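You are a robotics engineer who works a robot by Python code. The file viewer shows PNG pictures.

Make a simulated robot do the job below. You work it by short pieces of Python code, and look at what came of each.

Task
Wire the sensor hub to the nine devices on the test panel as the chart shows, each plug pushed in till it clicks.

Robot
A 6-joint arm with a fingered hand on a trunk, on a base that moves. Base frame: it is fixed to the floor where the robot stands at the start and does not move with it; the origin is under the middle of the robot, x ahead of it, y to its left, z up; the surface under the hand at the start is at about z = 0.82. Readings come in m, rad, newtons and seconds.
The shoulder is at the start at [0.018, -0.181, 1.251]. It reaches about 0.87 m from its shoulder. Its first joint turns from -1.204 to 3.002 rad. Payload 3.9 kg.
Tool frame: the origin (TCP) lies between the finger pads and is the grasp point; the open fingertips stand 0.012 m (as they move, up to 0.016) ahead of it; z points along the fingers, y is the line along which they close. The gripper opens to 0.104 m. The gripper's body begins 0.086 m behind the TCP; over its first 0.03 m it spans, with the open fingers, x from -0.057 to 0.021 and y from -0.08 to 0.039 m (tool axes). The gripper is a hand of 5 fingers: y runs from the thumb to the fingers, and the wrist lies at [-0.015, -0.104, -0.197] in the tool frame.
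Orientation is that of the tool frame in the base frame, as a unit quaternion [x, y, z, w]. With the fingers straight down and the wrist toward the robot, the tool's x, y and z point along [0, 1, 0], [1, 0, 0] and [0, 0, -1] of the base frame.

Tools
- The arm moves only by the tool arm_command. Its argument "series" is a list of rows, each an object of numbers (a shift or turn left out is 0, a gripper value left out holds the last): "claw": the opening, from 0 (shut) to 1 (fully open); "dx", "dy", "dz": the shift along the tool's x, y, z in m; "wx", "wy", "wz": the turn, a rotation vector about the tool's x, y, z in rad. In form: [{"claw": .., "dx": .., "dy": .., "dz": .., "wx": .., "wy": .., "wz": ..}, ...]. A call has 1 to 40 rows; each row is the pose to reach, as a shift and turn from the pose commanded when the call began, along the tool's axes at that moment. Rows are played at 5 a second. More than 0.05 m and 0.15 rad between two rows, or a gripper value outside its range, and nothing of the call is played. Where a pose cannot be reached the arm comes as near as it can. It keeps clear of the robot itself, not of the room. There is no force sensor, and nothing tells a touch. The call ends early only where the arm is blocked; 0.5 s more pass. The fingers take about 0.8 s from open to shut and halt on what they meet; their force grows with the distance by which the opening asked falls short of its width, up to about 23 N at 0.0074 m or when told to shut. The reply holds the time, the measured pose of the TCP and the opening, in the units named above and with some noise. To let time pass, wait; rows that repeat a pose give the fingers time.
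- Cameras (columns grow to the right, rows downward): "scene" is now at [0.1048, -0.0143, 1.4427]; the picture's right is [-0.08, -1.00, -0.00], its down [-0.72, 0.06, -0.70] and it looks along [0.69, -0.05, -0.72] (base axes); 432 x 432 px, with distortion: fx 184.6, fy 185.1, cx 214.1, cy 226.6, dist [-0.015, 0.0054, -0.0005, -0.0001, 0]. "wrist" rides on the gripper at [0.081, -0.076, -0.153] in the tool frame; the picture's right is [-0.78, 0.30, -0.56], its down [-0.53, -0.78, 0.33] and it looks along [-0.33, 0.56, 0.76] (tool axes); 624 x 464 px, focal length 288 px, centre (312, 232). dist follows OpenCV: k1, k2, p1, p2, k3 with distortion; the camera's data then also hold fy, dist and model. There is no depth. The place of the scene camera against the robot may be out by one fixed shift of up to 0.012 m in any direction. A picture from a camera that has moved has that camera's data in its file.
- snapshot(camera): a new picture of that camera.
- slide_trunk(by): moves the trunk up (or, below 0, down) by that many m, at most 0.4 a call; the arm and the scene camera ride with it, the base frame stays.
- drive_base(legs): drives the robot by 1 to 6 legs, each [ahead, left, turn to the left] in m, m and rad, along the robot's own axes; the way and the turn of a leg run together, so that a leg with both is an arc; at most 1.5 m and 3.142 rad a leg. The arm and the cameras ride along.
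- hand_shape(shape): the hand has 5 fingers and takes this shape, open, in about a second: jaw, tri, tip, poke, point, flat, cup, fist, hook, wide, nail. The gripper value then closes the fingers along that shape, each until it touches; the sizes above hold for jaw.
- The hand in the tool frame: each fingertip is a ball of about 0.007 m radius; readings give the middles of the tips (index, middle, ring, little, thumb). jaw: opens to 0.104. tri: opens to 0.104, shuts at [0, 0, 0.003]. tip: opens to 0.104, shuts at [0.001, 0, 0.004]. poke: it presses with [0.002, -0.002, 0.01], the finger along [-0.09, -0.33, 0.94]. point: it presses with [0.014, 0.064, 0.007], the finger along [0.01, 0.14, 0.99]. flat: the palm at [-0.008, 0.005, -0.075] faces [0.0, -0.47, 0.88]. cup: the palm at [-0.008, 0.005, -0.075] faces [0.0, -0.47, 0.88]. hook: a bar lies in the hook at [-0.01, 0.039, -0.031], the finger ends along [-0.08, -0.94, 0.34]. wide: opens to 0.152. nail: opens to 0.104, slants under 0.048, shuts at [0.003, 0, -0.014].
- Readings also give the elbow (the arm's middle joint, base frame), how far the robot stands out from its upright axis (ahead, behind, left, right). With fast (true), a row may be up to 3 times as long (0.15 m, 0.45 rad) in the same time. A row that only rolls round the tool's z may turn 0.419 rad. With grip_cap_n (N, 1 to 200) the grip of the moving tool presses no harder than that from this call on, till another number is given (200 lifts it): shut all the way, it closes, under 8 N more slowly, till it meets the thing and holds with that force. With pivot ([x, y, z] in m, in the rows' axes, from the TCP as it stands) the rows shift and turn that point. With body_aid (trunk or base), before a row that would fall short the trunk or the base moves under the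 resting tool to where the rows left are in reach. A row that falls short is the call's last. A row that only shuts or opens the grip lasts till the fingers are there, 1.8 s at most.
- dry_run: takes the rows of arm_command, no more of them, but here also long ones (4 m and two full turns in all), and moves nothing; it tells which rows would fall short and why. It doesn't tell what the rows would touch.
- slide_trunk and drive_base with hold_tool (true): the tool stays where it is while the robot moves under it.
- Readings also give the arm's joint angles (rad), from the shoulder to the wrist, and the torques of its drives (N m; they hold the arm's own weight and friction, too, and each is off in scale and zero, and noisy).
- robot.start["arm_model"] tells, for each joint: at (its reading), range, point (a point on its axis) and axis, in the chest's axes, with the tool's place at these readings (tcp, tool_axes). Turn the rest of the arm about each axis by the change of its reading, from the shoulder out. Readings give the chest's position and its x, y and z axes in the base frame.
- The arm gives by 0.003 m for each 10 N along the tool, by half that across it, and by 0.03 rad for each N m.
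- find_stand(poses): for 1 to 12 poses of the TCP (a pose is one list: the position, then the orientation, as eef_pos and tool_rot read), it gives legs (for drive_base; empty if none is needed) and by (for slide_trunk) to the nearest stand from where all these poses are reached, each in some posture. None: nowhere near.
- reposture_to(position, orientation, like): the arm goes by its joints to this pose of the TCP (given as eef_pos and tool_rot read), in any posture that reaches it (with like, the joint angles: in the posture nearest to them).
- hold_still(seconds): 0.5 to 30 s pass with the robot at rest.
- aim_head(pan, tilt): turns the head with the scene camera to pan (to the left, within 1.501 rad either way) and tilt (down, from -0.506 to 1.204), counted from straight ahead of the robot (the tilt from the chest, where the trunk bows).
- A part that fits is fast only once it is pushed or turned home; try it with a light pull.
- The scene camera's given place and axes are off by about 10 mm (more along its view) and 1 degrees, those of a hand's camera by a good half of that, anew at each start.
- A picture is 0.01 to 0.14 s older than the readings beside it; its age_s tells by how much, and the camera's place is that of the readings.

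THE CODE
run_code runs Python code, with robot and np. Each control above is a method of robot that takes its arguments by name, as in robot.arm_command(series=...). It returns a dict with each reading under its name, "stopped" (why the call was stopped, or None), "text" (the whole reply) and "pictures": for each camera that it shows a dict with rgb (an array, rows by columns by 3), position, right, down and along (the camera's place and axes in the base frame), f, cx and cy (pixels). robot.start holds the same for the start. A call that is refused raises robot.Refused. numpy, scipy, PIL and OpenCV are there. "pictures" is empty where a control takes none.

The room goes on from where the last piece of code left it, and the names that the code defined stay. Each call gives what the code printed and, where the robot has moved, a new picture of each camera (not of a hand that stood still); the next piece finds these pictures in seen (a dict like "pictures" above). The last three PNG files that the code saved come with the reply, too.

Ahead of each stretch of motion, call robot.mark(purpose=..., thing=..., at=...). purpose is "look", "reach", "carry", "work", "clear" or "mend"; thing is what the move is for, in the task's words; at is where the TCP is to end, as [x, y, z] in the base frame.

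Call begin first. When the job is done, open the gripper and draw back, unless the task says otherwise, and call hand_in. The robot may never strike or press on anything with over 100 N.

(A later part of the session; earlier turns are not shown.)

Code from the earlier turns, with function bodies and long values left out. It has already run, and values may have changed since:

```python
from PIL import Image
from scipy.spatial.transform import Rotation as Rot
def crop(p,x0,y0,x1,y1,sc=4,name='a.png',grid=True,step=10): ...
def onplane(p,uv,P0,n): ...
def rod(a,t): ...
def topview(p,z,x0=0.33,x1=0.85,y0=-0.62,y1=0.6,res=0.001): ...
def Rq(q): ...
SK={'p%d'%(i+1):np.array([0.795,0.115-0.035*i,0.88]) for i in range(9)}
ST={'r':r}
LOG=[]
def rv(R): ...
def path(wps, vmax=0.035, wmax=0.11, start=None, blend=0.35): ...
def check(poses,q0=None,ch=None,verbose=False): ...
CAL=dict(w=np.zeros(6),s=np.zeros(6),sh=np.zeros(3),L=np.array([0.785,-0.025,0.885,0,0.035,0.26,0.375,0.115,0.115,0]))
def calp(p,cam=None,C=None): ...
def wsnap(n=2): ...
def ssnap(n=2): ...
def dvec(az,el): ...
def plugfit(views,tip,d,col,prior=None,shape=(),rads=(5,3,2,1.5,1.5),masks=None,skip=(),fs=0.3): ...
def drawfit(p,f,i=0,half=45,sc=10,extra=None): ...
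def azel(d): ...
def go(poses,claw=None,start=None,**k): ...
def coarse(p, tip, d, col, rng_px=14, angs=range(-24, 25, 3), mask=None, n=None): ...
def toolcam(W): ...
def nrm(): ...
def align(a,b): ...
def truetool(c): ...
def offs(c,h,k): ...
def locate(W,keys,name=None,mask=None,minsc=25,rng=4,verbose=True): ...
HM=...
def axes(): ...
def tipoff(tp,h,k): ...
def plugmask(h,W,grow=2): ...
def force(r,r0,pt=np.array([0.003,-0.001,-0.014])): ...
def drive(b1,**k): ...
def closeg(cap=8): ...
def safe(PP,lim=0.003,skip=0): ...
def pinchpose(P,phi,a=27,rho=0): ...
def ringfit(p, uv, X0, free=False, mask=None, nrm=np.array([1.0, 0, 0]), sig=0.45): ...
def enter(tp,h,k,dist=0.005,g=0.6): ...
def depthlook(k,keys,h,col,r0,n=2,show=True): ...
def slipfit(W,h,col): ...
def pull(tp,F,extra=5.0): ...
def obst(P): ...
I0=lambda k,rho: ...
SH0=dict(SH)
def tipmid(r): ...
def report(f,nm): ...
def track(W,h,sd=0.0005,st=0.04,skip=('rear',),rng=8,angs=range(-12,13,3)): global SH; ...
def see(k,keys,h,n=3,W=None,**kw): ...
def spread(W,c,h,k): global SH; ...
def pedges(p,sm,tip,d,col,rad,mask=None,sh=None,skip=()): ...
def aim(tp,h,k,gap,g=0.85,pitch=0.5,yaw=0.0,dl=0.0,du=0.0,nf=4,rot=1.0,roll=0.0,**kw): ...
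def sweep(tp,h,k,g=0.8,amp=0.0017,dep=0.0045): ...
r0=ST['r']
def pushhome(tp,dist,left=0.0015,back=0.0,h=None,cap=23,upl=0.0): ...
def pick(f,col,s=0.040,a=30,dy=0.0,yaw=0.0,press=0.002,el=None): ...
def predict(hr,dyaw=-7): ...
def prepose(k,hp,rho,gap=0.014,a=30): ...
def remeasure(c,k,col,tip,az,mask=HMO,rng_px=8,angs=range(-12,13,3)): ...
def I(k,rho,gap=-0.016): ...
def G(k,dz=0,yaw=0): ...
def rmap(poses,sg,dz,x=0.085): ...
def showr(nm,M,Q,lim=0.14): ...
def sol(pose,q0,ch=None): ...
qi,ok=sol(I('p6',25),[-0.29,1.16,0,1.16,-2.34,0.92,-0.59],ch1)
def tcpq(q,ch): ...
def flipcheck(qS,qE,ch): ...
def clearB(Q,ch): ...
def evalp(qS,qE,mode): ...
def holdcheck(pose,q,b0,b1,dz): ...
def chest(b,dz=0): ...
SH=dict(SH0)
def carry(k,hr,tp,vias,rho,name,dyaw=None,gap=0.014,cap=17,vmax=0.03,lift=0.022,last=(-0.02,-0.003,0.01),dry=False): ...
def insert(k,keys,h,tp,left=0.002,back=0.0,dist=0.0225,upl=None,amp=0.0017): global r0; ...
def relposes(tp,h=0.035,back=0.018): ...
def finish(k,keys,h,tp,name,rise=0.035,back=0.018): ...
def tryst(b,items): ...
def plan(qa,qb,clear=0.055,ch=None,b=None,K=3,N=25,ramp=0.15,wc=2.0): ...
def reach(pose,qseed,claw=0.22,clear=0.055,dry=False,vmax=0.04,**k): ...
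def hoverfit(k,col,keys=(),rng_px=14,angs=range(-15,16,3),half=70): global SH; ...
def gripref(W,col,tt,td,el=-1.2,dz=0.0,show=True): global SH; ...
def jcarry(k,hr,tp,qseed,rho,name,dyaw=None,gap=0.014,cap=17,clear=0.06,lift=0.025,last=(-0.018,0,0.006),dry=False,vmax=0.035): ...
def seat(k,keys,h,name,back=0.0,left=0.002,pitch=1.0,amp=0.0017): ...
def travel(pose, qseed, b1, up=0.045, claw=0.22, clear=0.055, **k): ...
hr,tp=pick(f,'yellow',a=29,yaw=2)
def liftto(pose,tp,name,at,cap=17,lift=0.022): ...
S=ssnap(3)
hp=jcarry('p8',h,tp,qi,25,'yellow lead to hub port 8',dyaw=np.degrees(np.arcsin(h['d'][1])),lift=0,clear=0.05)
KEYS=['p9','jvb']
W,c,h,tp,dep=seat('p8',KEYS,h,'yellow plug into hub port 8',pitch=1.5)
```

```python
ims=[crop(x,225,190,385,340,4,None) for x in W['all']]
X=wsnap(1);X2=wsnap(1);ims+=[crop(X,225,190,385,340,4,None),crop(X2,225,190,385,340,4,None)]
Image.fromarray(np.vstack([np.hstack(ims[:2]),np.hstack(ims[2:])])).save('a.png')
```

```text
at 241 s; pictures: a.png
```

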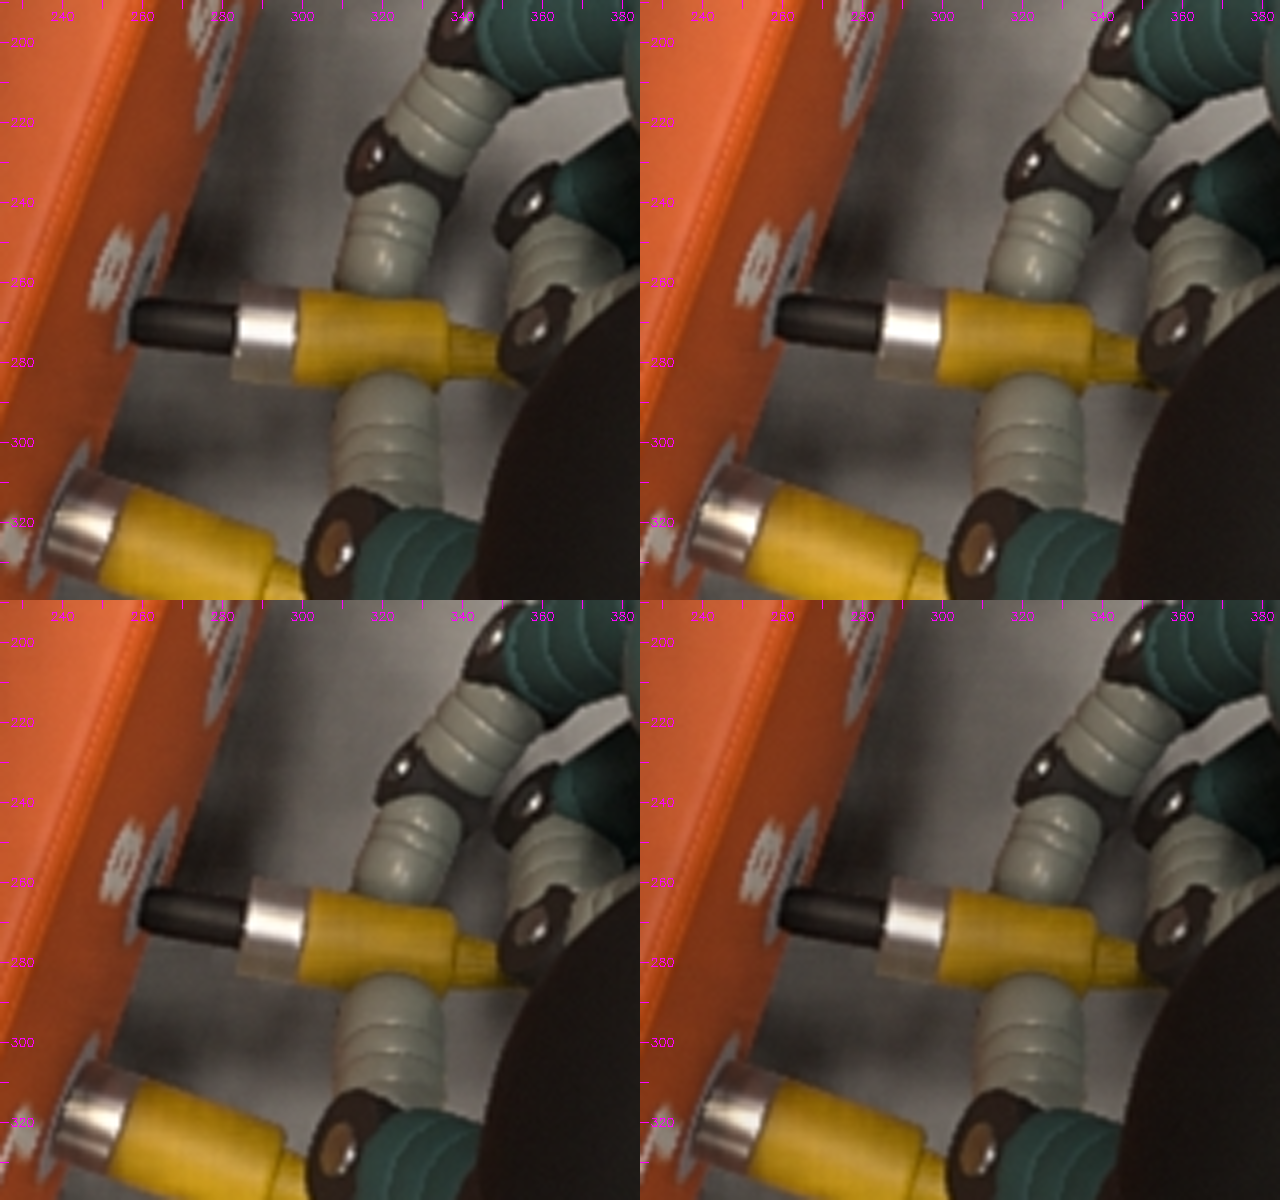

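```python
W=wsnap(2);W['rd']=dict(W['rd'],fingertips=LOG[-2]['fingertips'])
W,c,h2,tp=see('p8',KEYS,h,W=W,skip=('near',),sd=0.0006,st=0.06,angs=range(-15,4,3))
h3=track(W,dict(h2,sh=SH0),skip=('near',),sd=0.005,st=0.2,rng=2,angs=range(-2,3,2));offs(c,h3,'p8')
print(c['position'],(SK['p8']-c['position'])@nrm())
```

```text
track tip [33.9 -9.1  7. ] s 38.0 axis-tips [-2.1  0.1  4.3] yaw -10.5 tilt 26.6 n 40 rms 0.31 sd [0.17 0.19 0.38]
rings {'p9': 0.25, 'jvb': 0.05, 'p8': 0.15} e [ 0.8 -2.  -0.1 -4.4 -1.1  0.6] sd z 0.5
tip vs p8: gap 0.2 left 5.2 up 1.6 | axis yaw 8.2 pitch 3.1
track tip [33.9 -9.1  6.9] s 38.0 axis-tips [-1.9 -0.4  3.6] yaw -9.8 tilt 27.6 n 46 rms 0.32 sd [0.18 0.25 0.57]
tip vs p8: gap 0.3 left 5.2 up 1.7 | axis yaw 8.0 pitch 1.9
[ 0.7642 -0.1171  1.0455] 0.02617732827882813
at 241 s; pictures: a.png
```

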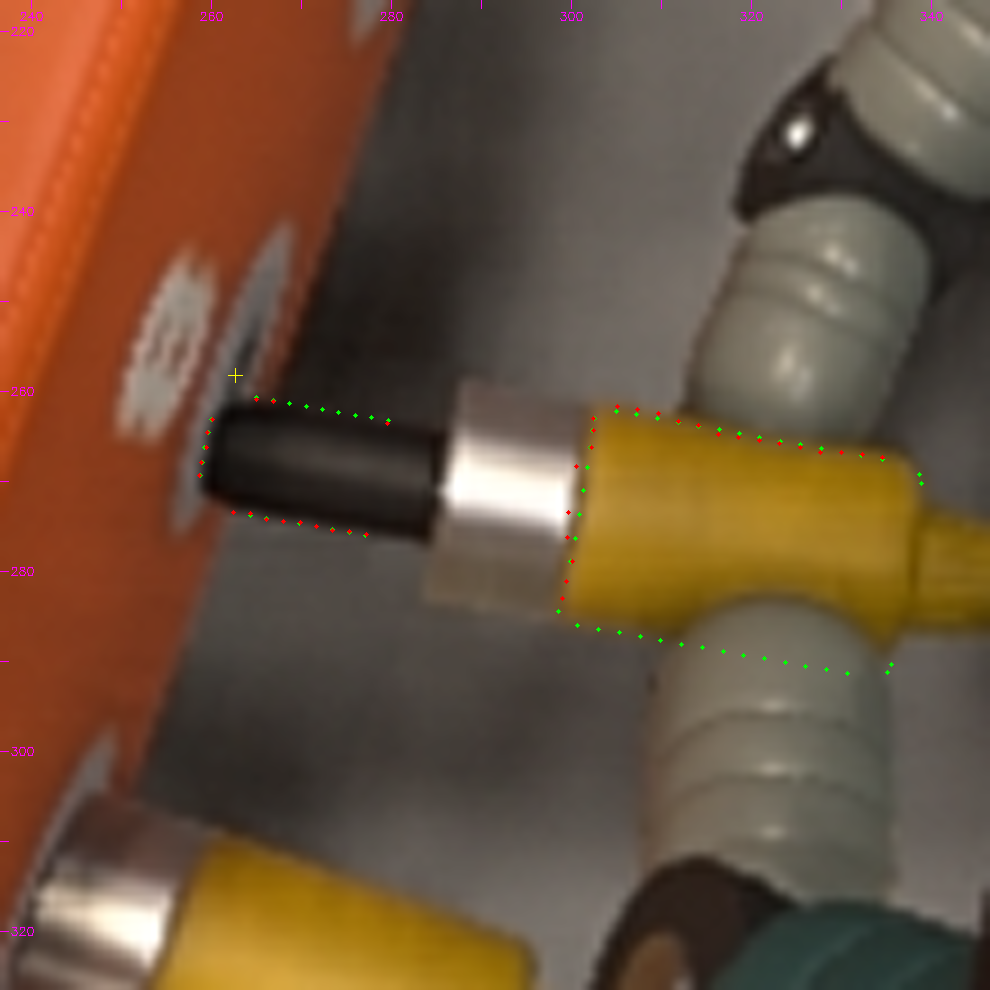

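```python
def backoff(tp,h,k,name,frac=0.6,back=0.0075):
    n,e1,up=axes();p0,R0=tp;tip0=p0+R0@h['tip'];o=tipoff(tp,h,k);w=rv(align(R0@h['d'],dvec(CAL['L'][3],np.radians(2.0))))*frac;s=(-o[1]*e1-o[2]*up)*frac;PP=[]
    robot.mark(purpose='mend',thing=name,at=(p0-back*n).tolist())
    for a,b in[(0,0.55),(0.4,0.9),(0.8,1),(1,1),(1,1)]:
        R=Rot.from_rotvec(w*a).as_matrix()@R0;PP.append((tip0+a*s-b*back*n-R@h['tip'],R))
    print(check(PP));r=go(PP,start=tp);print(r['fingertips'][0],r['fingertips'][4])
backoff(tp,h2,'p8','yellow plug at hub port 8',back=0.0085)
W,c,h,tp=see('p8',KEYS,h2,skip=('near','rear'),sd=0.0006,st=0.04,n=1)
```

```text
{'ok': True, 'marg': np.float64(0.55), 'step': np.float64(0.04), 'arm': np.float64(0.081), 'hand': np.float64(0.036), 'q': array([-0.29,  1.15,  0.  ,  1.21, -2.31,  1.02, -0.6 ])}
go n=5 err mm [-0.9 -2.9 -1.5] rot [ 7. -4.  1.] t 242.4 stop None p [0.7485, -0.1163, 0.8581] gap 0.0074 q [-0.302, 1.164, 0.0, 1.243, -2.323, 1.038, -0.565] base [0.0828, 0.1226, 0.787]
[0.0035, 0.0112, -0.0132] [0.0027, -0.014, -0.0153]
track tip [36.  -1.1  8.1] s 39.5 axis-tips [-2.2 -1.2  4.5] yaw 2.2 tilt 26.9 n 51 rms 0.27 sd [0.17 0.21 0.4 ]
rings {'p9': 0.02, 'jvb': 0.01, 'p8': 0.02} e [-0.2 -1.1  1.1  0.1 -0.   0.4] sd z 0.4
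tip vs p8: gap 5.8 left -5.5 up -3.5 | axis yaw -8.0 pitch -3.0
at 243 s; pictures: scene, wrist, a.png
```

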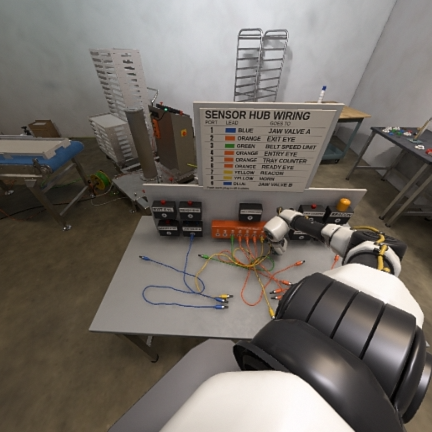

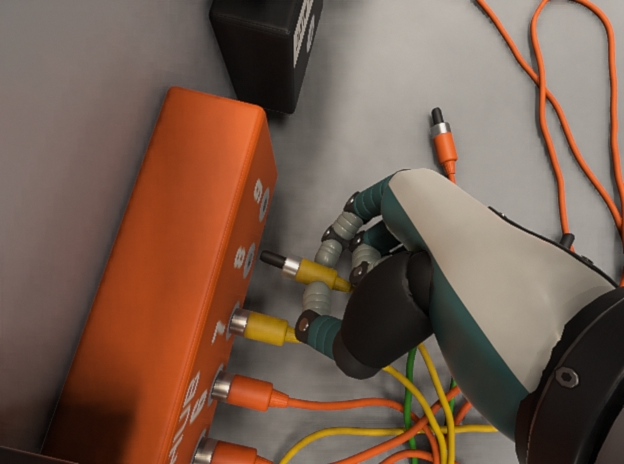

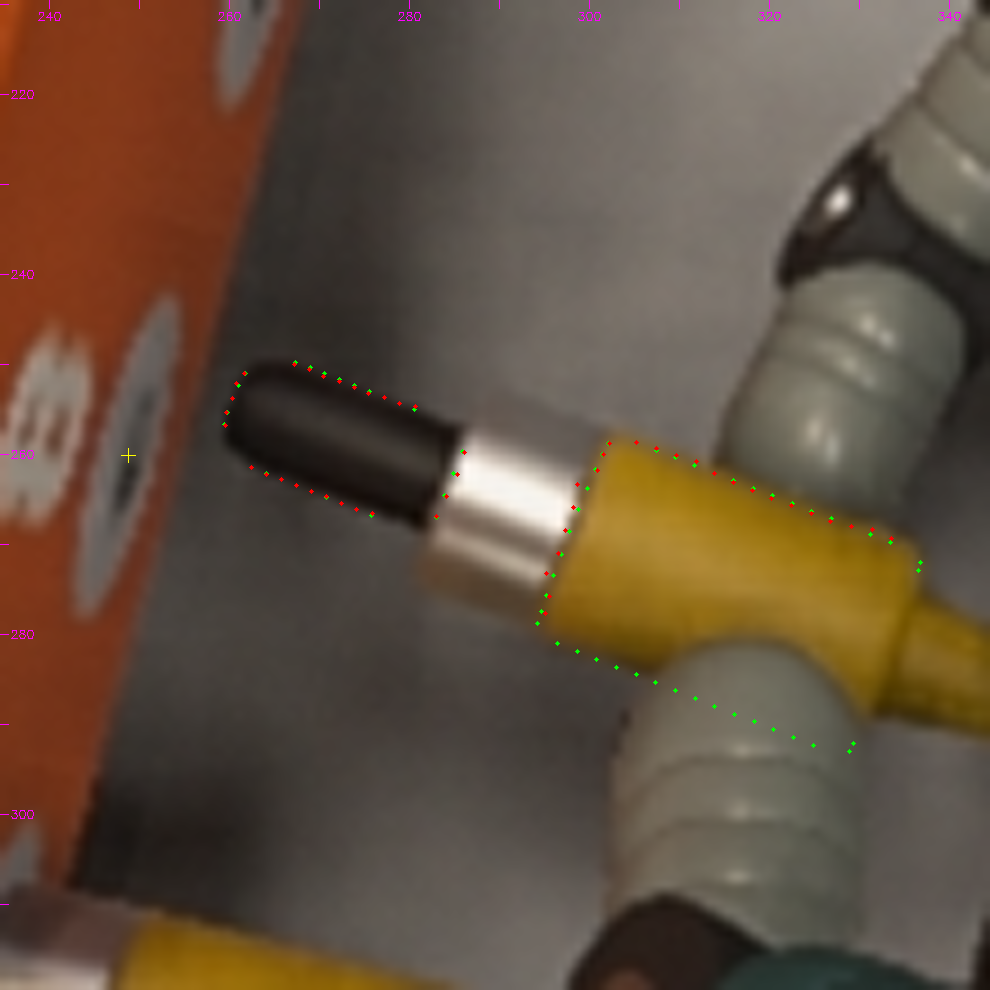

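```python
def track(W,h,sd=None,st=None,skip=('rear','near'),rng=8,angs=range(-12,13,3),ref=None):
    global SH;ref=ref or hr;SH=dict(ref['sh']);col=ref['col'];c=toolcam(W);rt,rd_=ref['tip'],ref['d'];nn=np.array([-rd_[2],0,rd_[0]])/np.hypot(rd_[0],rd_[2])
    t,dd,sc=coarse(c,h['tip'],h['d'],col,rng_px=rng,angs=angs,n=nn)
    pri=lambda w:(lambda t,d:[((t-0.04*d)-(rt-0.04*rd_))@nn/(0.0004*w),(t-rt)@nn/((st or 0.0004)*w)])
    f=plugfit([c],t,dd,col,prior=pri(0.3),rads=(2,1.5),masks=[HM],skip=skip)
    f=plugfit([c],f['tip'],f['d'],col,prior=pri(1),rads=(1.5,1.5),masks=[HM],skip=skip);f['cW']=c;f['mid']=f['tip']-0.038*f['d'];f['fm']=tipmid(W['rd']);f['col']=col;report(f,'track');print('   tip off ref plane %.1f'%((f['tip']-rt)@nn*1e3));return f
def sweep(tp,h,k,g=0.85,amp=0.0005,dep=0.004):
    n,e1,up=axes();p0,R0=tp;o=tipoff(tp,h,k);b=p0+o[0]*n-(g*o[1]+0.0002)*e1-g*o[2]*up
    L=[(-0.0015,-1),(-0.0003,-1),(0.0007,0),(0.0017,1),(0.0028,1),(dep,0)]
    r=go([(b+x*n+u*amp*up,R0) for x,u in L],start=tp);print('  tips',r['fingertips'][0],r['fingertips'][4]);return r
def seat(k,keys,h,name,back=0.0,left=0.002,pitch=1.0,amp=0.0005,st=None,du=0.0):
    W,c,h,tp=see(k,keys,h,n=2,st=st)
    robot.mark(purpose='work',thing=name,at=(tp[0]+(tipoff(tp,h,k)[0]+0.016)*nrm()).tolist())
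    aim(tp,h,k,0.003,g=0.9,pitch=pitch,nf=3)
    W,c,h,tp=see(k,keys,h,n=2,rng=5,angs=range(-6,7,3),st=st);o=tipoff(tp,h,k);ck=check([(tp[0]+(o[0]+0.02)*nrm(),tp[1])]);print(ck)
    if abs(o[1])>0.0016 or abs(o[2])>0.002 or o[0]<0.0008 or h['rms']>0.42 or not ck['ok'] or ck['hand']<0.002 or ck['arm']<0.012: print('STOP before entry');return W,c,h,tp,None
    W,c,hh,tp,dep=insert(k,keys,h,tp,back=back,left=left,amp=amp);return W,c,h,tp,dep
def insert(k,keys,h,tp,left=0.002,back=0.0,dist=0.0225,upl=None,amp=0.0005):
    global r0;r0=ST['r'];pit=(tp[1]@h['d'])[2];upl=float(np.clip(0.6*0.035*pit,-0.002,0.002)) if upl is None else upl
    sweep(tp,h,k,amp=amp);W,c,hh,tp,dep=depthlook(k,keys,h,h['col'],r0)
    F=force(ST['r'],r0)[0];dy=abs(hh['d'][1]-h['d'][1])
    if dep<0.0022 or F[0]>4.0 or dy>0.075: print('NOT IN');return W,c,hh,tp,dep
    pushhome(tp,dist+0.004-dep,left=left,back=back,upl=upl)
    if back: h['d']=rod(np.array([0,1.,0]),np.radians(-back))@h['d'];h['tip']=h['mid']+0.038*h['d']
    return depthlook(k,keys,h,h['col'],r0)
W,c,h,tp,dep=seat('p8',KEYS,h,'yellow plug into hub port 8',pitch=1.0)
```

```text
track tip [36.1 -1.4  7.5] s 39.3 axis-tips [-1.5 -2.1  2.9] yaw 3.1 tilt 28.7 n 51 rms 0.26 sd [0.12 0.14 0.25]
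   tip off ref plane -0.5
rings {'p9': 0.03, 'jvb': 0.01, 'p8': 0.02} e [-0.3 -1.1  1.  -0.3 -0.1  0.6] sd z 0.4
tip vs p8: gap 6.1 left -5.3 up -2.8 | axis yaw -8.1 pitch -5.0
min hand clear 0.03 seated 0.016
go n=4 err mm [ 0.1 -3.6 -1. ] rot [3. 3. 6.] t 243.6 stop None p [0.7524, -0.1158, 0.8557] gap 0.0074 q [-0.414, 1.201, 0.0, 1.286, -2.374, 0.845, -0.552] base [0.0827, 0.1226, 0.789]
  tips [0.0035, 0.0112, -0.0132] [0.0027, -0.014, -0.0153]
track tip [35.9 -1.4  7.6] s 39.2 axis-tips [-1.5 -2.   3. ] yaw 3.1 tilt 28.8 n 52 rms 0.28 sd [0.11 0.13 0.24]
   tip off ref plane -0.3
rings {'p9': 0.08, 'jvb': 0.02, 'p8': 0.06} e [ 0.4 -1.4  0.2 -0.9 -0.5 -0.2] sd z 0.4
tip vs p8: gap 2.9 left -0.1 up -0.6 | axis yaw 0.4 pitch 0.9
{'ok': True, 'marg': np.float64(0.5), 'step': np.float64(0.18), 'arm': np.float64(0.084), 'hand': np.float64(0.016), 'q': array([-0.27,  1.12,  0.  ,  1.14, -2.37,  0.84, -0.73])}
go n=6 err mm [ 1.  -2.2 -1.5] rot [ 1. -1. -2.] t 245.3 stop None p [0.7585, -0.117, 0.8566] gap 0.0077 q [-0.38, 1.187, 0.0, 1.258, -2.37, 0.852, -0.59] base [0.0827, 0.1226, 0.787]
  tips [0.0034, 0.0101, -0.013] [0.0018, -0.0134, -0.0149]
depth 2.8 | slip 0.9 yaw -0.7 | tip left 0.1 up 0.7 | rms 0.46 rings 2 | F [ 0.3 -0.7  2.4]
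clear at seat 0.016
go n=10 err mm [10.6 -1.7 -0. ] rot [11.  4. -8.] t 247.5 stop None p [0.7723, -0.1157, 0.8558] gap 0.0079 q [-0.269, 1.127, 0.0, 1.162, -2.381, 0.883, -0.705] base [0.0826, 0.1226, 0.787]
  tips [0.0031, 0.0103, -0.0142] [-0.0023, -0.012, -0.0175]
depth 5.7 | slip 10.3 yaw -8.7 | tip left 1.7 up -0.8 | rms 0.32 rings 1 | F [25.3  1.6  3.9]
at 248 s; pictures: scene, wrist, a.png
```

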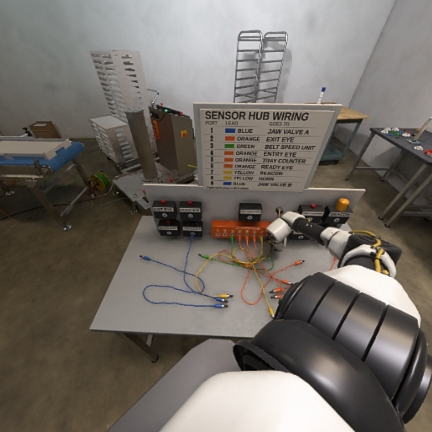

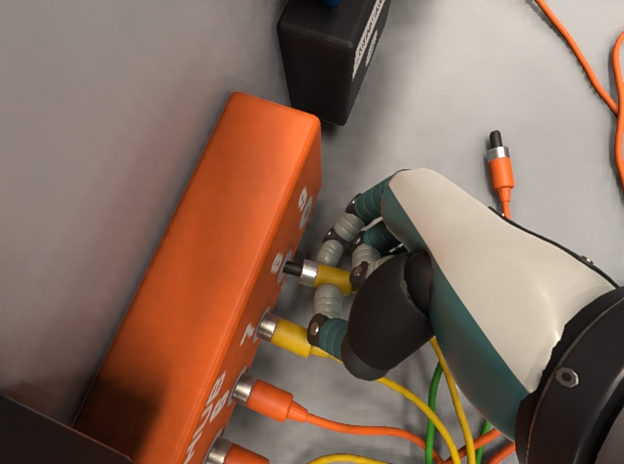

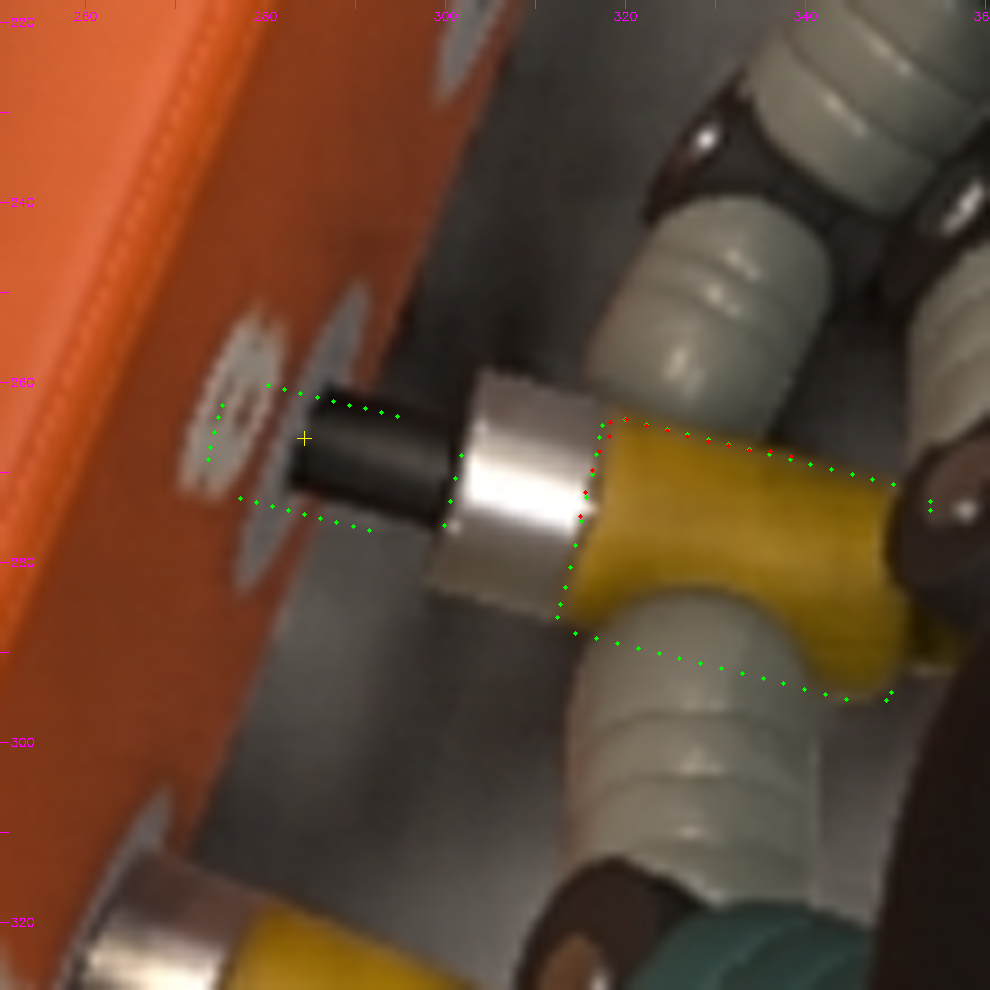

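```python
n,e1,up=axes();W=wsnap(2);hh=slipfit(W,h,'yellow');c=locate(W,KEYS,mask=plugmask(hh,W,1));tp=truetool(c)
for s_ in(0.0057,0.016,0.03,0.047):
    e=tp[0]+tp[1]@(hh['tip']-s_*hh['d'])-SK['p8'];print(s_,(np.array([e@n,e@e1,e[2]])*1e3).round(1))
print(azel(tp[1]@hh['d']),np.degrees(CAL['L'][3]))
e=tp[0]+tp[1]@(tipmid(ST['r'])+[-0.0016,0,0.003])-SK['p8'];print('pinch',(np.array([e@n,e@e1,e[2]])*1e3).round(1))
crop(W,225,215,385,375,6,'a.png')
```

```text
rings {'p9': 0.0} e [ 0.1 -0.3 -0.   0.1  0.1  0. ]
0.0057 [ 0.1  1.1 -1.2]
0.016 [-10.1  -0.3  -1.9]
0.03 [-24.   -2.1  -2.8]
0.047 [-40.8  -4.4  -4. ]
[8.5 3.9] 0.8567837126968705
pinch [-25.9  -4.   -3.6]
at 248 s; pictures: a.png
```

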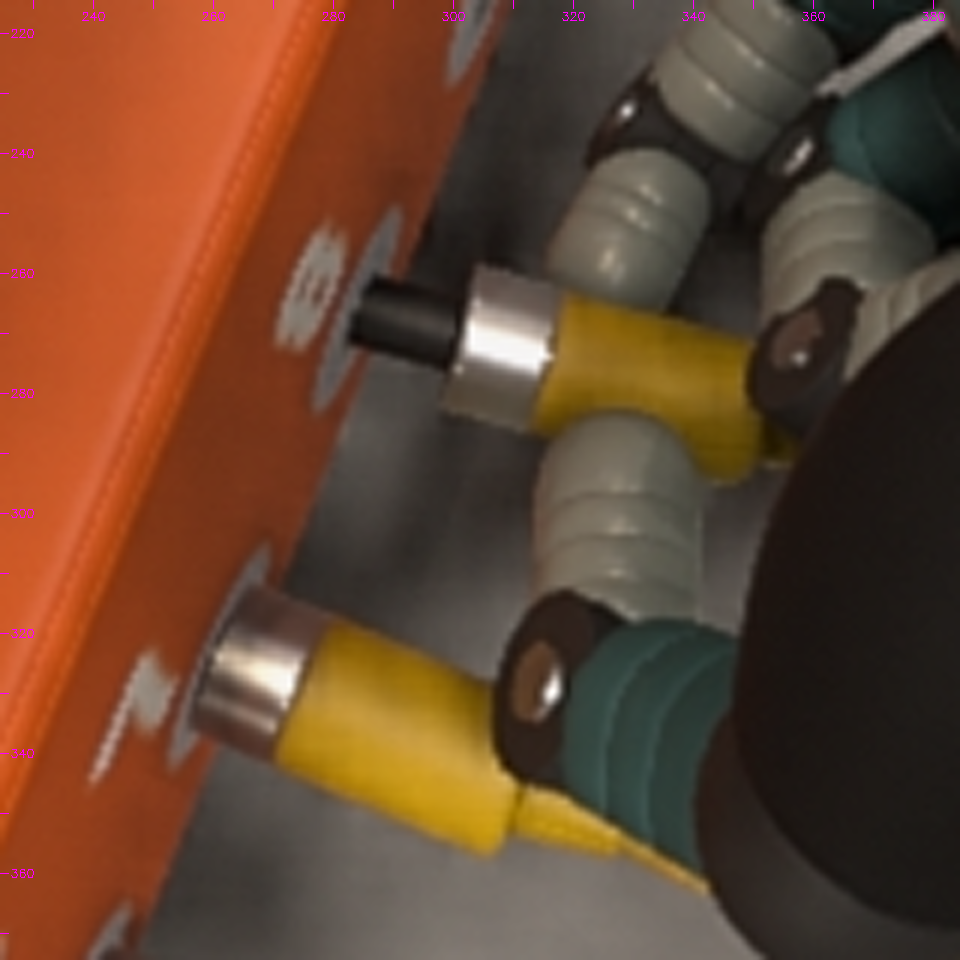

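```python
def nudge(tp,L,**k):
    n,e1,up=axes();r=go([(tp[0]+1e-3*(a*n+b*e1+c_*up),tp[1]) for a,b,c_ in L],start=tp,**k);print('  tips',r['fingertips'][0],r['fingertips'][4]);return r
def offaxis(tp,hh,k):
    n,e1,up=axes();e=tp[0]+tp[1]@(tipmid(ST['r'])+[-0.0016,0,0.003])-SK[k];d=tp[1]@hh['d'];print('pinch fwd,left,up',(np.array([e@n,e@e1,e[2]])*1e3).round(1),'yaw %.1f'%np.degrees(d@e1))
robot.mark(purpose='mend',thing='yellow plug at hub port 8',at=(tp[0]+0.011*n).tolist())
nudge(tp,[(-3,1.5,1),(-4,3.5,2),(-3,4.5,2.5),(-1,4.5,2.5),(-1,4.5,2.5)])
h=dict(h,tip=h['tip']-0.006*h['d']);W,c,hh,tp,dep=depthlook('p8',KEYS,h,'yellow',r0);offaxis(tp,hh,'p8')
```

```text
go n=5 err mm [-3.  -0.7 -2.2] rot [ 1. -2.  2.] t 248.6 stop None p [0.7738, -0.1149, 0.8579] gap 0.0077 q [-0.265, 1.133, 0.0, 1.178, -2.388, 0.899, -0.691] base [0.0829, 0.1225, 0.787]
  tips [0.0032, 0.0107, -0.0127] [-0.0012, -0.0121, -0.0169]
depth 10.0 | slip 2.8 yaw -1.6 | tip left 2.0 up 1.7 | rms 0.43 rings 1 | F [18.5  5.6  2.3]
pinch fwd,left,up [-22.5   0.4   0. ] yaw 1.1
at 249 s; pictures: scene, wrist, a.png
```

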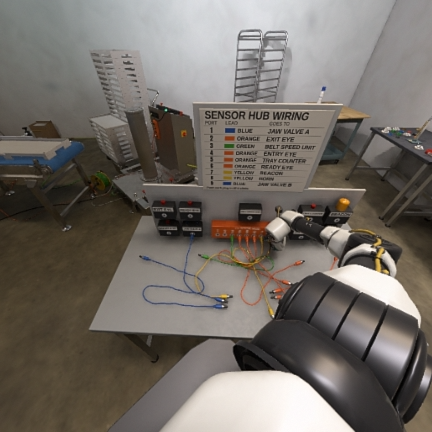

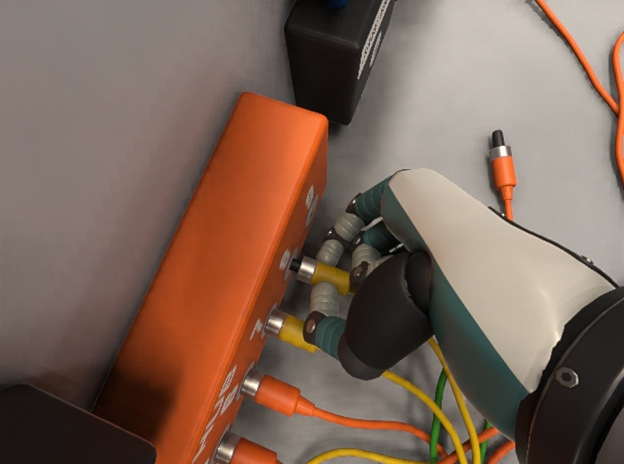

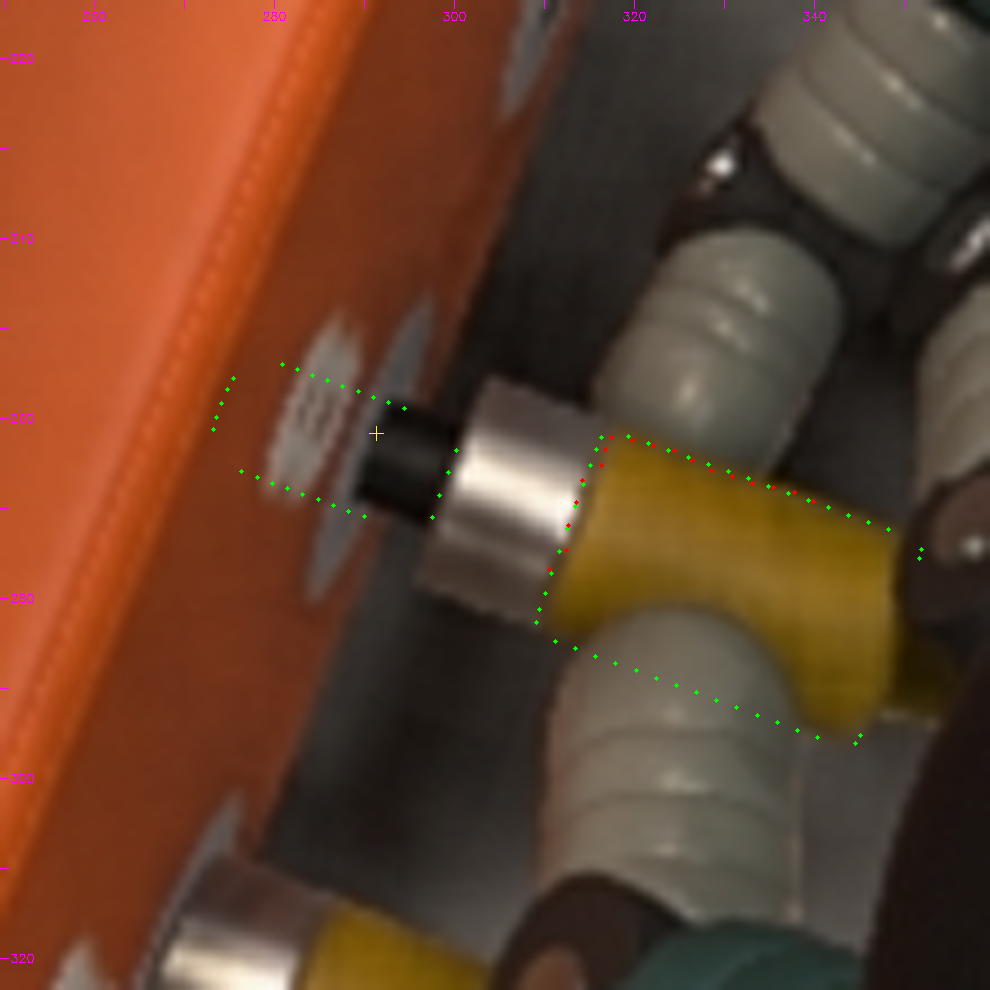

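```python
robot.mark(purpose='work',thing='yellow plug into hub port 8',at=(tp[0]+0.006*n).tolist())
nudge(tp,[(2,-0.3,0),(4,-0.7,0),(5.5,-1,0),(5.5,-1,0)])
W,c,hh,tp,dep=depthlook('p8',KEYS,h,'yellow',r0);offaxis(tp,hh,'p8')
```

```text
go n=4 err mm [ 4.5 -2.7 -1. ] rot [ 1. -0. -2.] t 249.5 stop None p [0.7752, -0.1141, 0.8585] gap 0.0084 q [-0.243, 1.119, 0.0, 1.154, -2.388, 0.901, -0.717] base [0.0825, 0.1226, 0.787]
  tips [0.0032, 0.0107, -0.0127] [-0.0012, -0.0121, -0.0169]
depth 10.6 | slip 3.6 yaw -1.4 | tip left 2.0 up 1.5 | rms 0.36 rings 1 | F [27.6  2.5 -0.4]
pinch fwd,left,up [-21.    0.7  -0. ] yaw 0.6
at 250 s; pictures: scene, wrist, a.png
```

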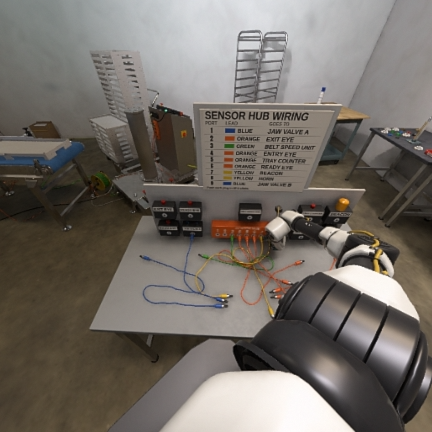

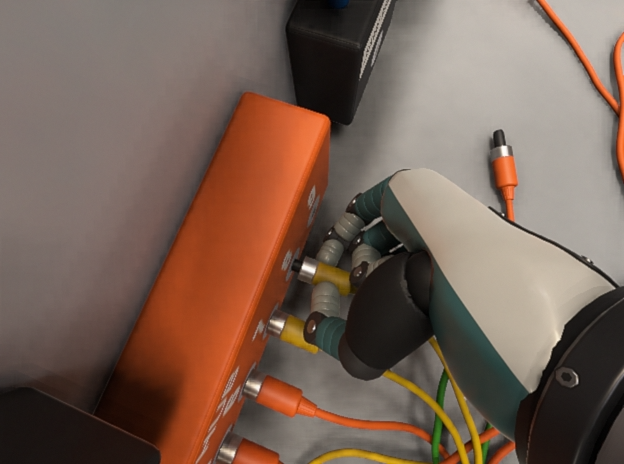

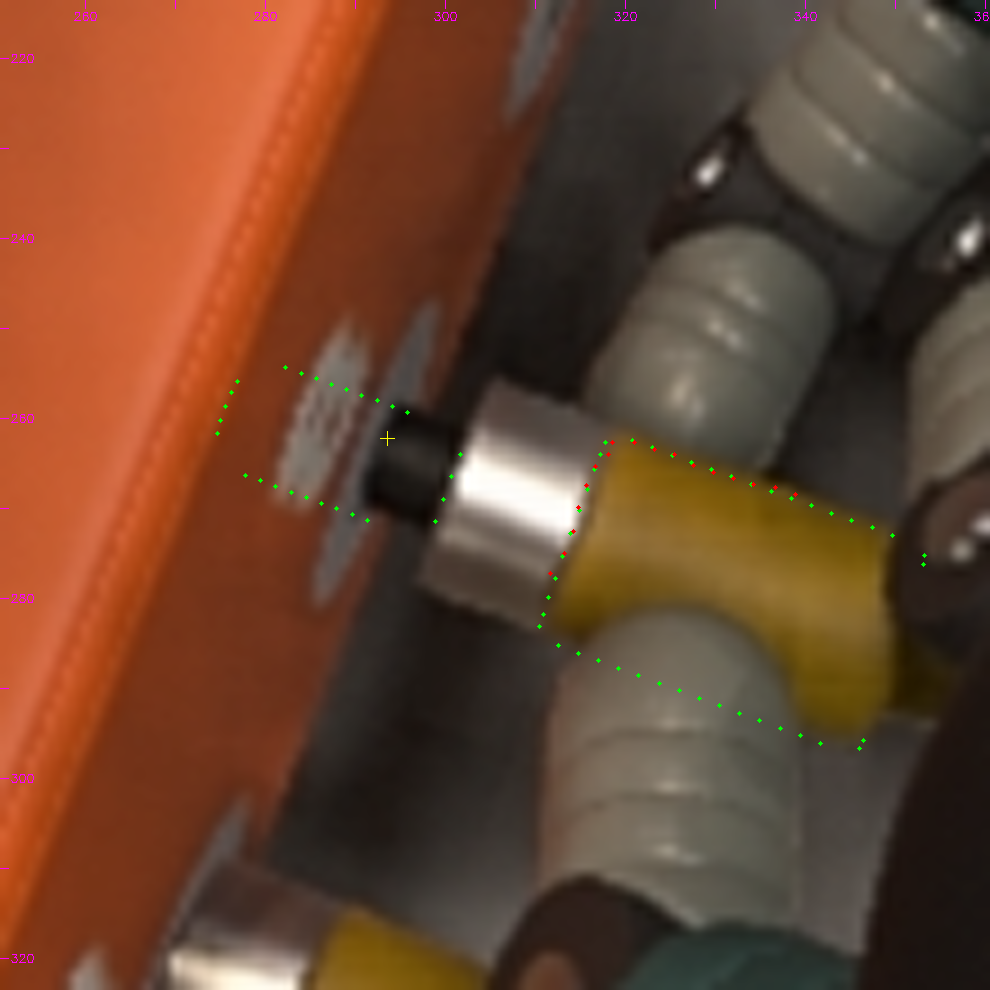

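```python
def rel(X,k): e=X-SK[k];return (np.array([e@n,e@e1,e[2]])*1e3).round(1)
ct=toolcam(W);print('rho',np.degrees(np.arcsin(-tp[1][2,1])))
for nm,uv,x_ in[('IP',(316,327),-0.002),('thumbtip',(325,293),-0.002),('idx',(327,255),0.003),('DIP',(335,234),0.003)]:
    X=onplane(ct,uv,np.array([x_,0,0]),np.array([1.,0,0]));print(nm,X.round(4),'vs p7',rel(tp[0]+tp[1]@X,'p7'),'vs p8',rel(tp[0]+tp[1]@X,'p8'))
# same pinch measure in the earlier successful pushes, from reported poses
for t_,k in[(128.0,'p4'),(153.2,'p5'),(190.9,'p6'),(217.9,'p7'),(245.3,'p8'),(247.5,'p8'),(248.6,'p8'),(249.5,'p8')]:
    r=[x for x in LOG if abs(x['time_s']-t_)<0.06][0];R=Rq(r['tool_rot']);print(k,rel(np.array(r['eef_pos'])+R@(tipmid(r)+[-0.0016,0,0.003]),k),'rho %.1f'%np.degrees(np.arcsin(-R[2,1])),'tq',r['joint torques'])
print(r0['joint torques'])
S=ssnap(4);crop(S,245,210,300,260,18,'a.png')
```

```text
rho 24.910009874868397
IP [-0.002  -0.0338 -0.0171] vs p7 [-26.3  -7.1  17.4] vs p8 [-26.3  28.9  17.4]
thumbtip [-0.002  -0.013  -0.0158] vs p7 [-24.8 -25.5   7.7] vs p8 [-24.8  10.5   7.7]
idx [ 0.003   0.0118 -0.013 ] vs p7 [-17.9 -47.7  -2.7] vs p8 [-17.9 -11.7  -2.7]
DIP [ 0.003   0.0283 -0.0145] vs p7 [-17.9 -63.2  -8.4] vs p8 [-17.9 -27.2  -8.4]
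p4 [-17.1   1.4   0.8] rho 28.0 tq [21.46, 7.02, -0.25, 7.34, -1.65, 3.24, 0.34]
p5 [-22.9   3.1  -0.1] rho 24.8 tq [20.36, 7.44, 0.01, 7.34, -1.36, 3.01, 0.3]
p6 [-24.4   0.8   1.1] rho 25.0 tq [12.48, 22.74, -0.12, 0.99, -0.88, -3.33, 0.25]
p7 [-23.6   1.7   1.9] rho 24.7 tq [14.29, 22.39, -0.53, 3.19, -1.4, -3.13, 0.26]
p8 [-36.5   0.4  -0.4] rho 25.0 tq [5.19, 16.48, 0.13, 0.91, 0.08, -0.42, 0.08]
p8 [-25.4   0.4  -1. ] rho 24.8 tq [14.19, 26.09, 0.0, 1.58, -1.1, -4.51, 0.52]
p8 [-22.9   1.4   0.5] rho 24.7 tq [13.76, 21.91, -0.19, 3.2, -0.19, -3.91, 0.24]
p8 [-21.4   2.2   1.1] rho 24.8 tq [15.74, 24.7, 0.03, 1.36, -1.11, -4.66, 0.33]
[5.32, 15.28, 0.02, 0.78, 0.27, -0.33, -0.01]
at 250 s; pictures: a.png
```

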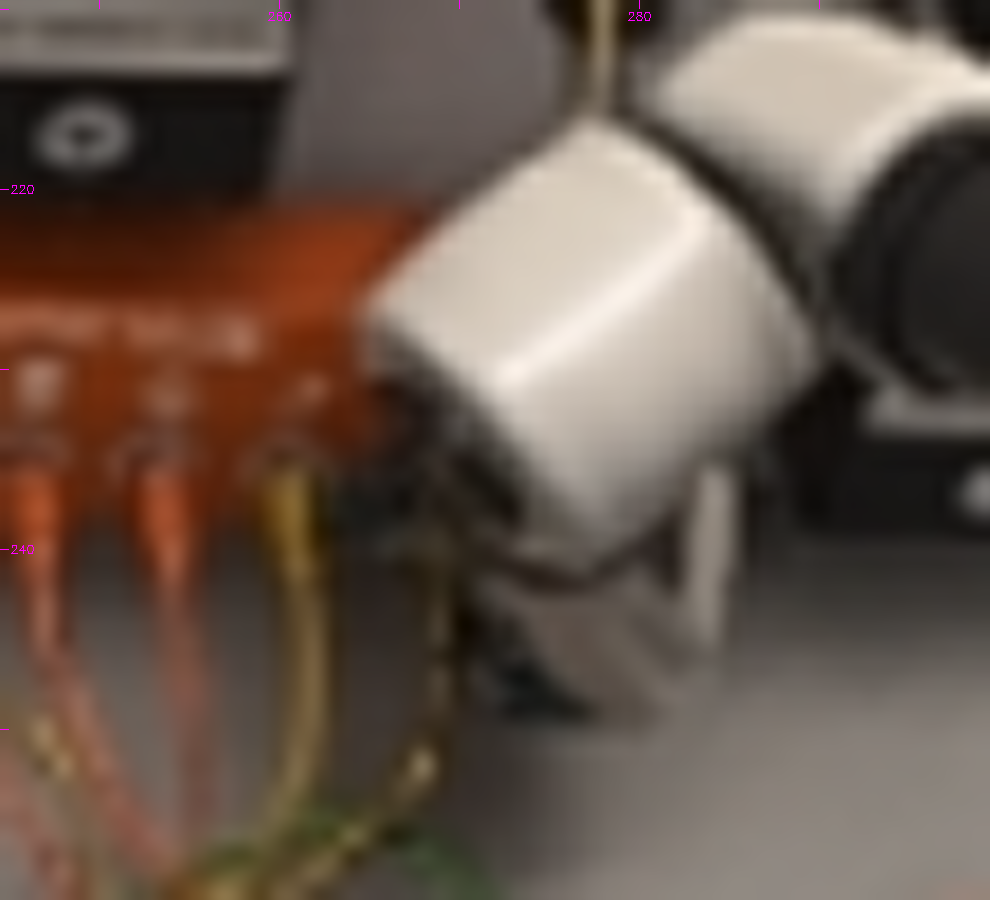

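```python
def rock(k,keys,h,tp,steps=((1,2.5,0),(0,-1.2,2.2),(0,-3,-2.2),(0,1.2,-2.2))):
    for s_ in steps:
        nudge(tp,[np.array(s_)*0.6,s_,s_]);W,c,hh,tp,dep=depthlook(k,keys,h,h['col'],r0);offaxis(tp,hh,k)
        if dep>0.0135: break
    return W,c,hh,tp,dep
W,c,hh,tp,dep=rock('p8',KEYS,h,tp)
```

```text
go n=3 err mm [-0.1  0.3 -0.4] rot [3. 2. 0.] t 250.2 stop None p [0.7767, -0.1134, 0.8578] gap 0.0083 q [-0.232, 1.115, 0.0, 1.15, -2.393, 0.908, -0.723] base [0.0827, 0.1225, 0.787]
  tips [0.0032, 0.0107, -0.0127] [-0.0022, -0.0123, -0.0168]
NO RINGS
depth 10.0 | slip 4.8 yaw -0.9 | tip left 1.6 up 0.2 | rms 0.33 rings 0 | F [27.2  5.   2.4]
pinch fwd,left,up [-20.8   1.   -1.3] yaw 0.2
go n=3 err mm [-5.  -4.1  1. ] rot [-1. -1.  2.] t 250.9 stop None p [0.7813, -0.1126, 0.8575] gap 0.0085 q [-0.225, 1.115, 0.0, 1.143, -2.389, 0.906, -0.731] base [0.0829, 0.1225, 0.789]
  tips [0.0032, 0.0107, -0.0127] [-0.0011, -0.0117, -0.0172]
depth 15.3 | slip 3.9 yaw -3.1 | tip left 2.2 up 2.0 | rms 0.22 rings 1 | F [19.8  5.7  2.5]
pinch fwd,left,up [-16.1  -0.1   0.2] yaw 2.3
at 251 s; pictures: scene, wrist, a.png
```

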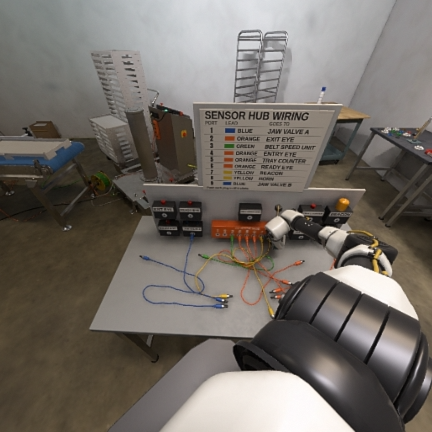

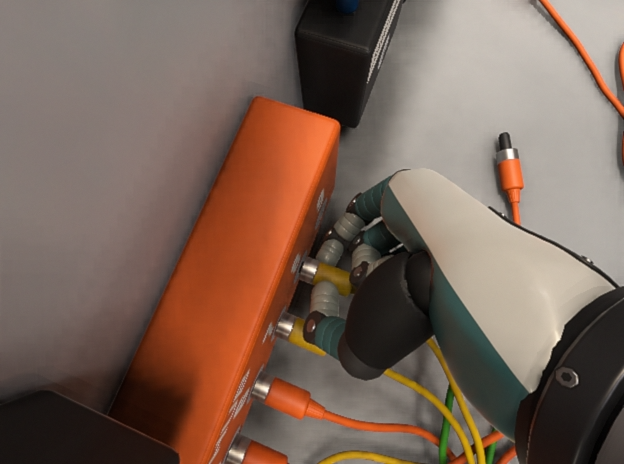

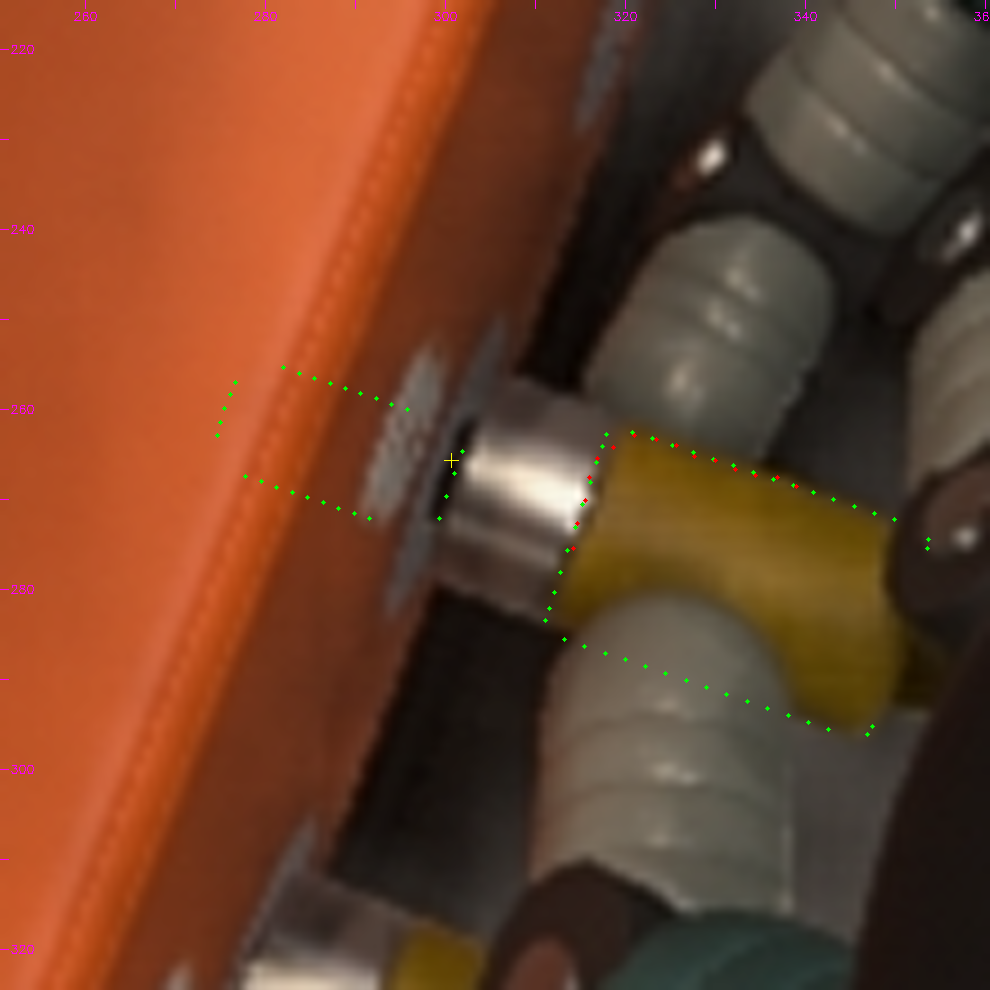

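```python
nudge(tp,[(0.5,-1.2,0.5),(1.5,-2.2,1),(2,-2.2,1),(2,-2.2,1)]);W,c,hh,tp,dep=depthlook('p8',KEYS,h,'yellow',r0);offaxis(tp,hh,'p8')
```

```text
go n=4 err mm [ 1.  -4.9  0.4] rot [-3. -2. -0.] t 251.8 stop None p [0.7816, -0.1133, 0.8582] gap 0.0075 q [-0.229, 1.119, 0.0, 1.14, -2.379, 0.899, -0.738] base [0.0827, 0.1227, 0.789]
  tips [0.0032, 0.0107, -0.0127] [-0.0011, -0.0117, -0.0172]
NO RINGS
depth 16.0 | slip 4.2 yaw -1.2 | tip left 1.9 up 1.3 | rms 0.19 rings 0 | F [19.8  1.1  5.6]
pinch fwd,left,up [-15.    0.5  -0. ] yaw 0.8
at 252 s; pictures: scene, wrist, a.png
```

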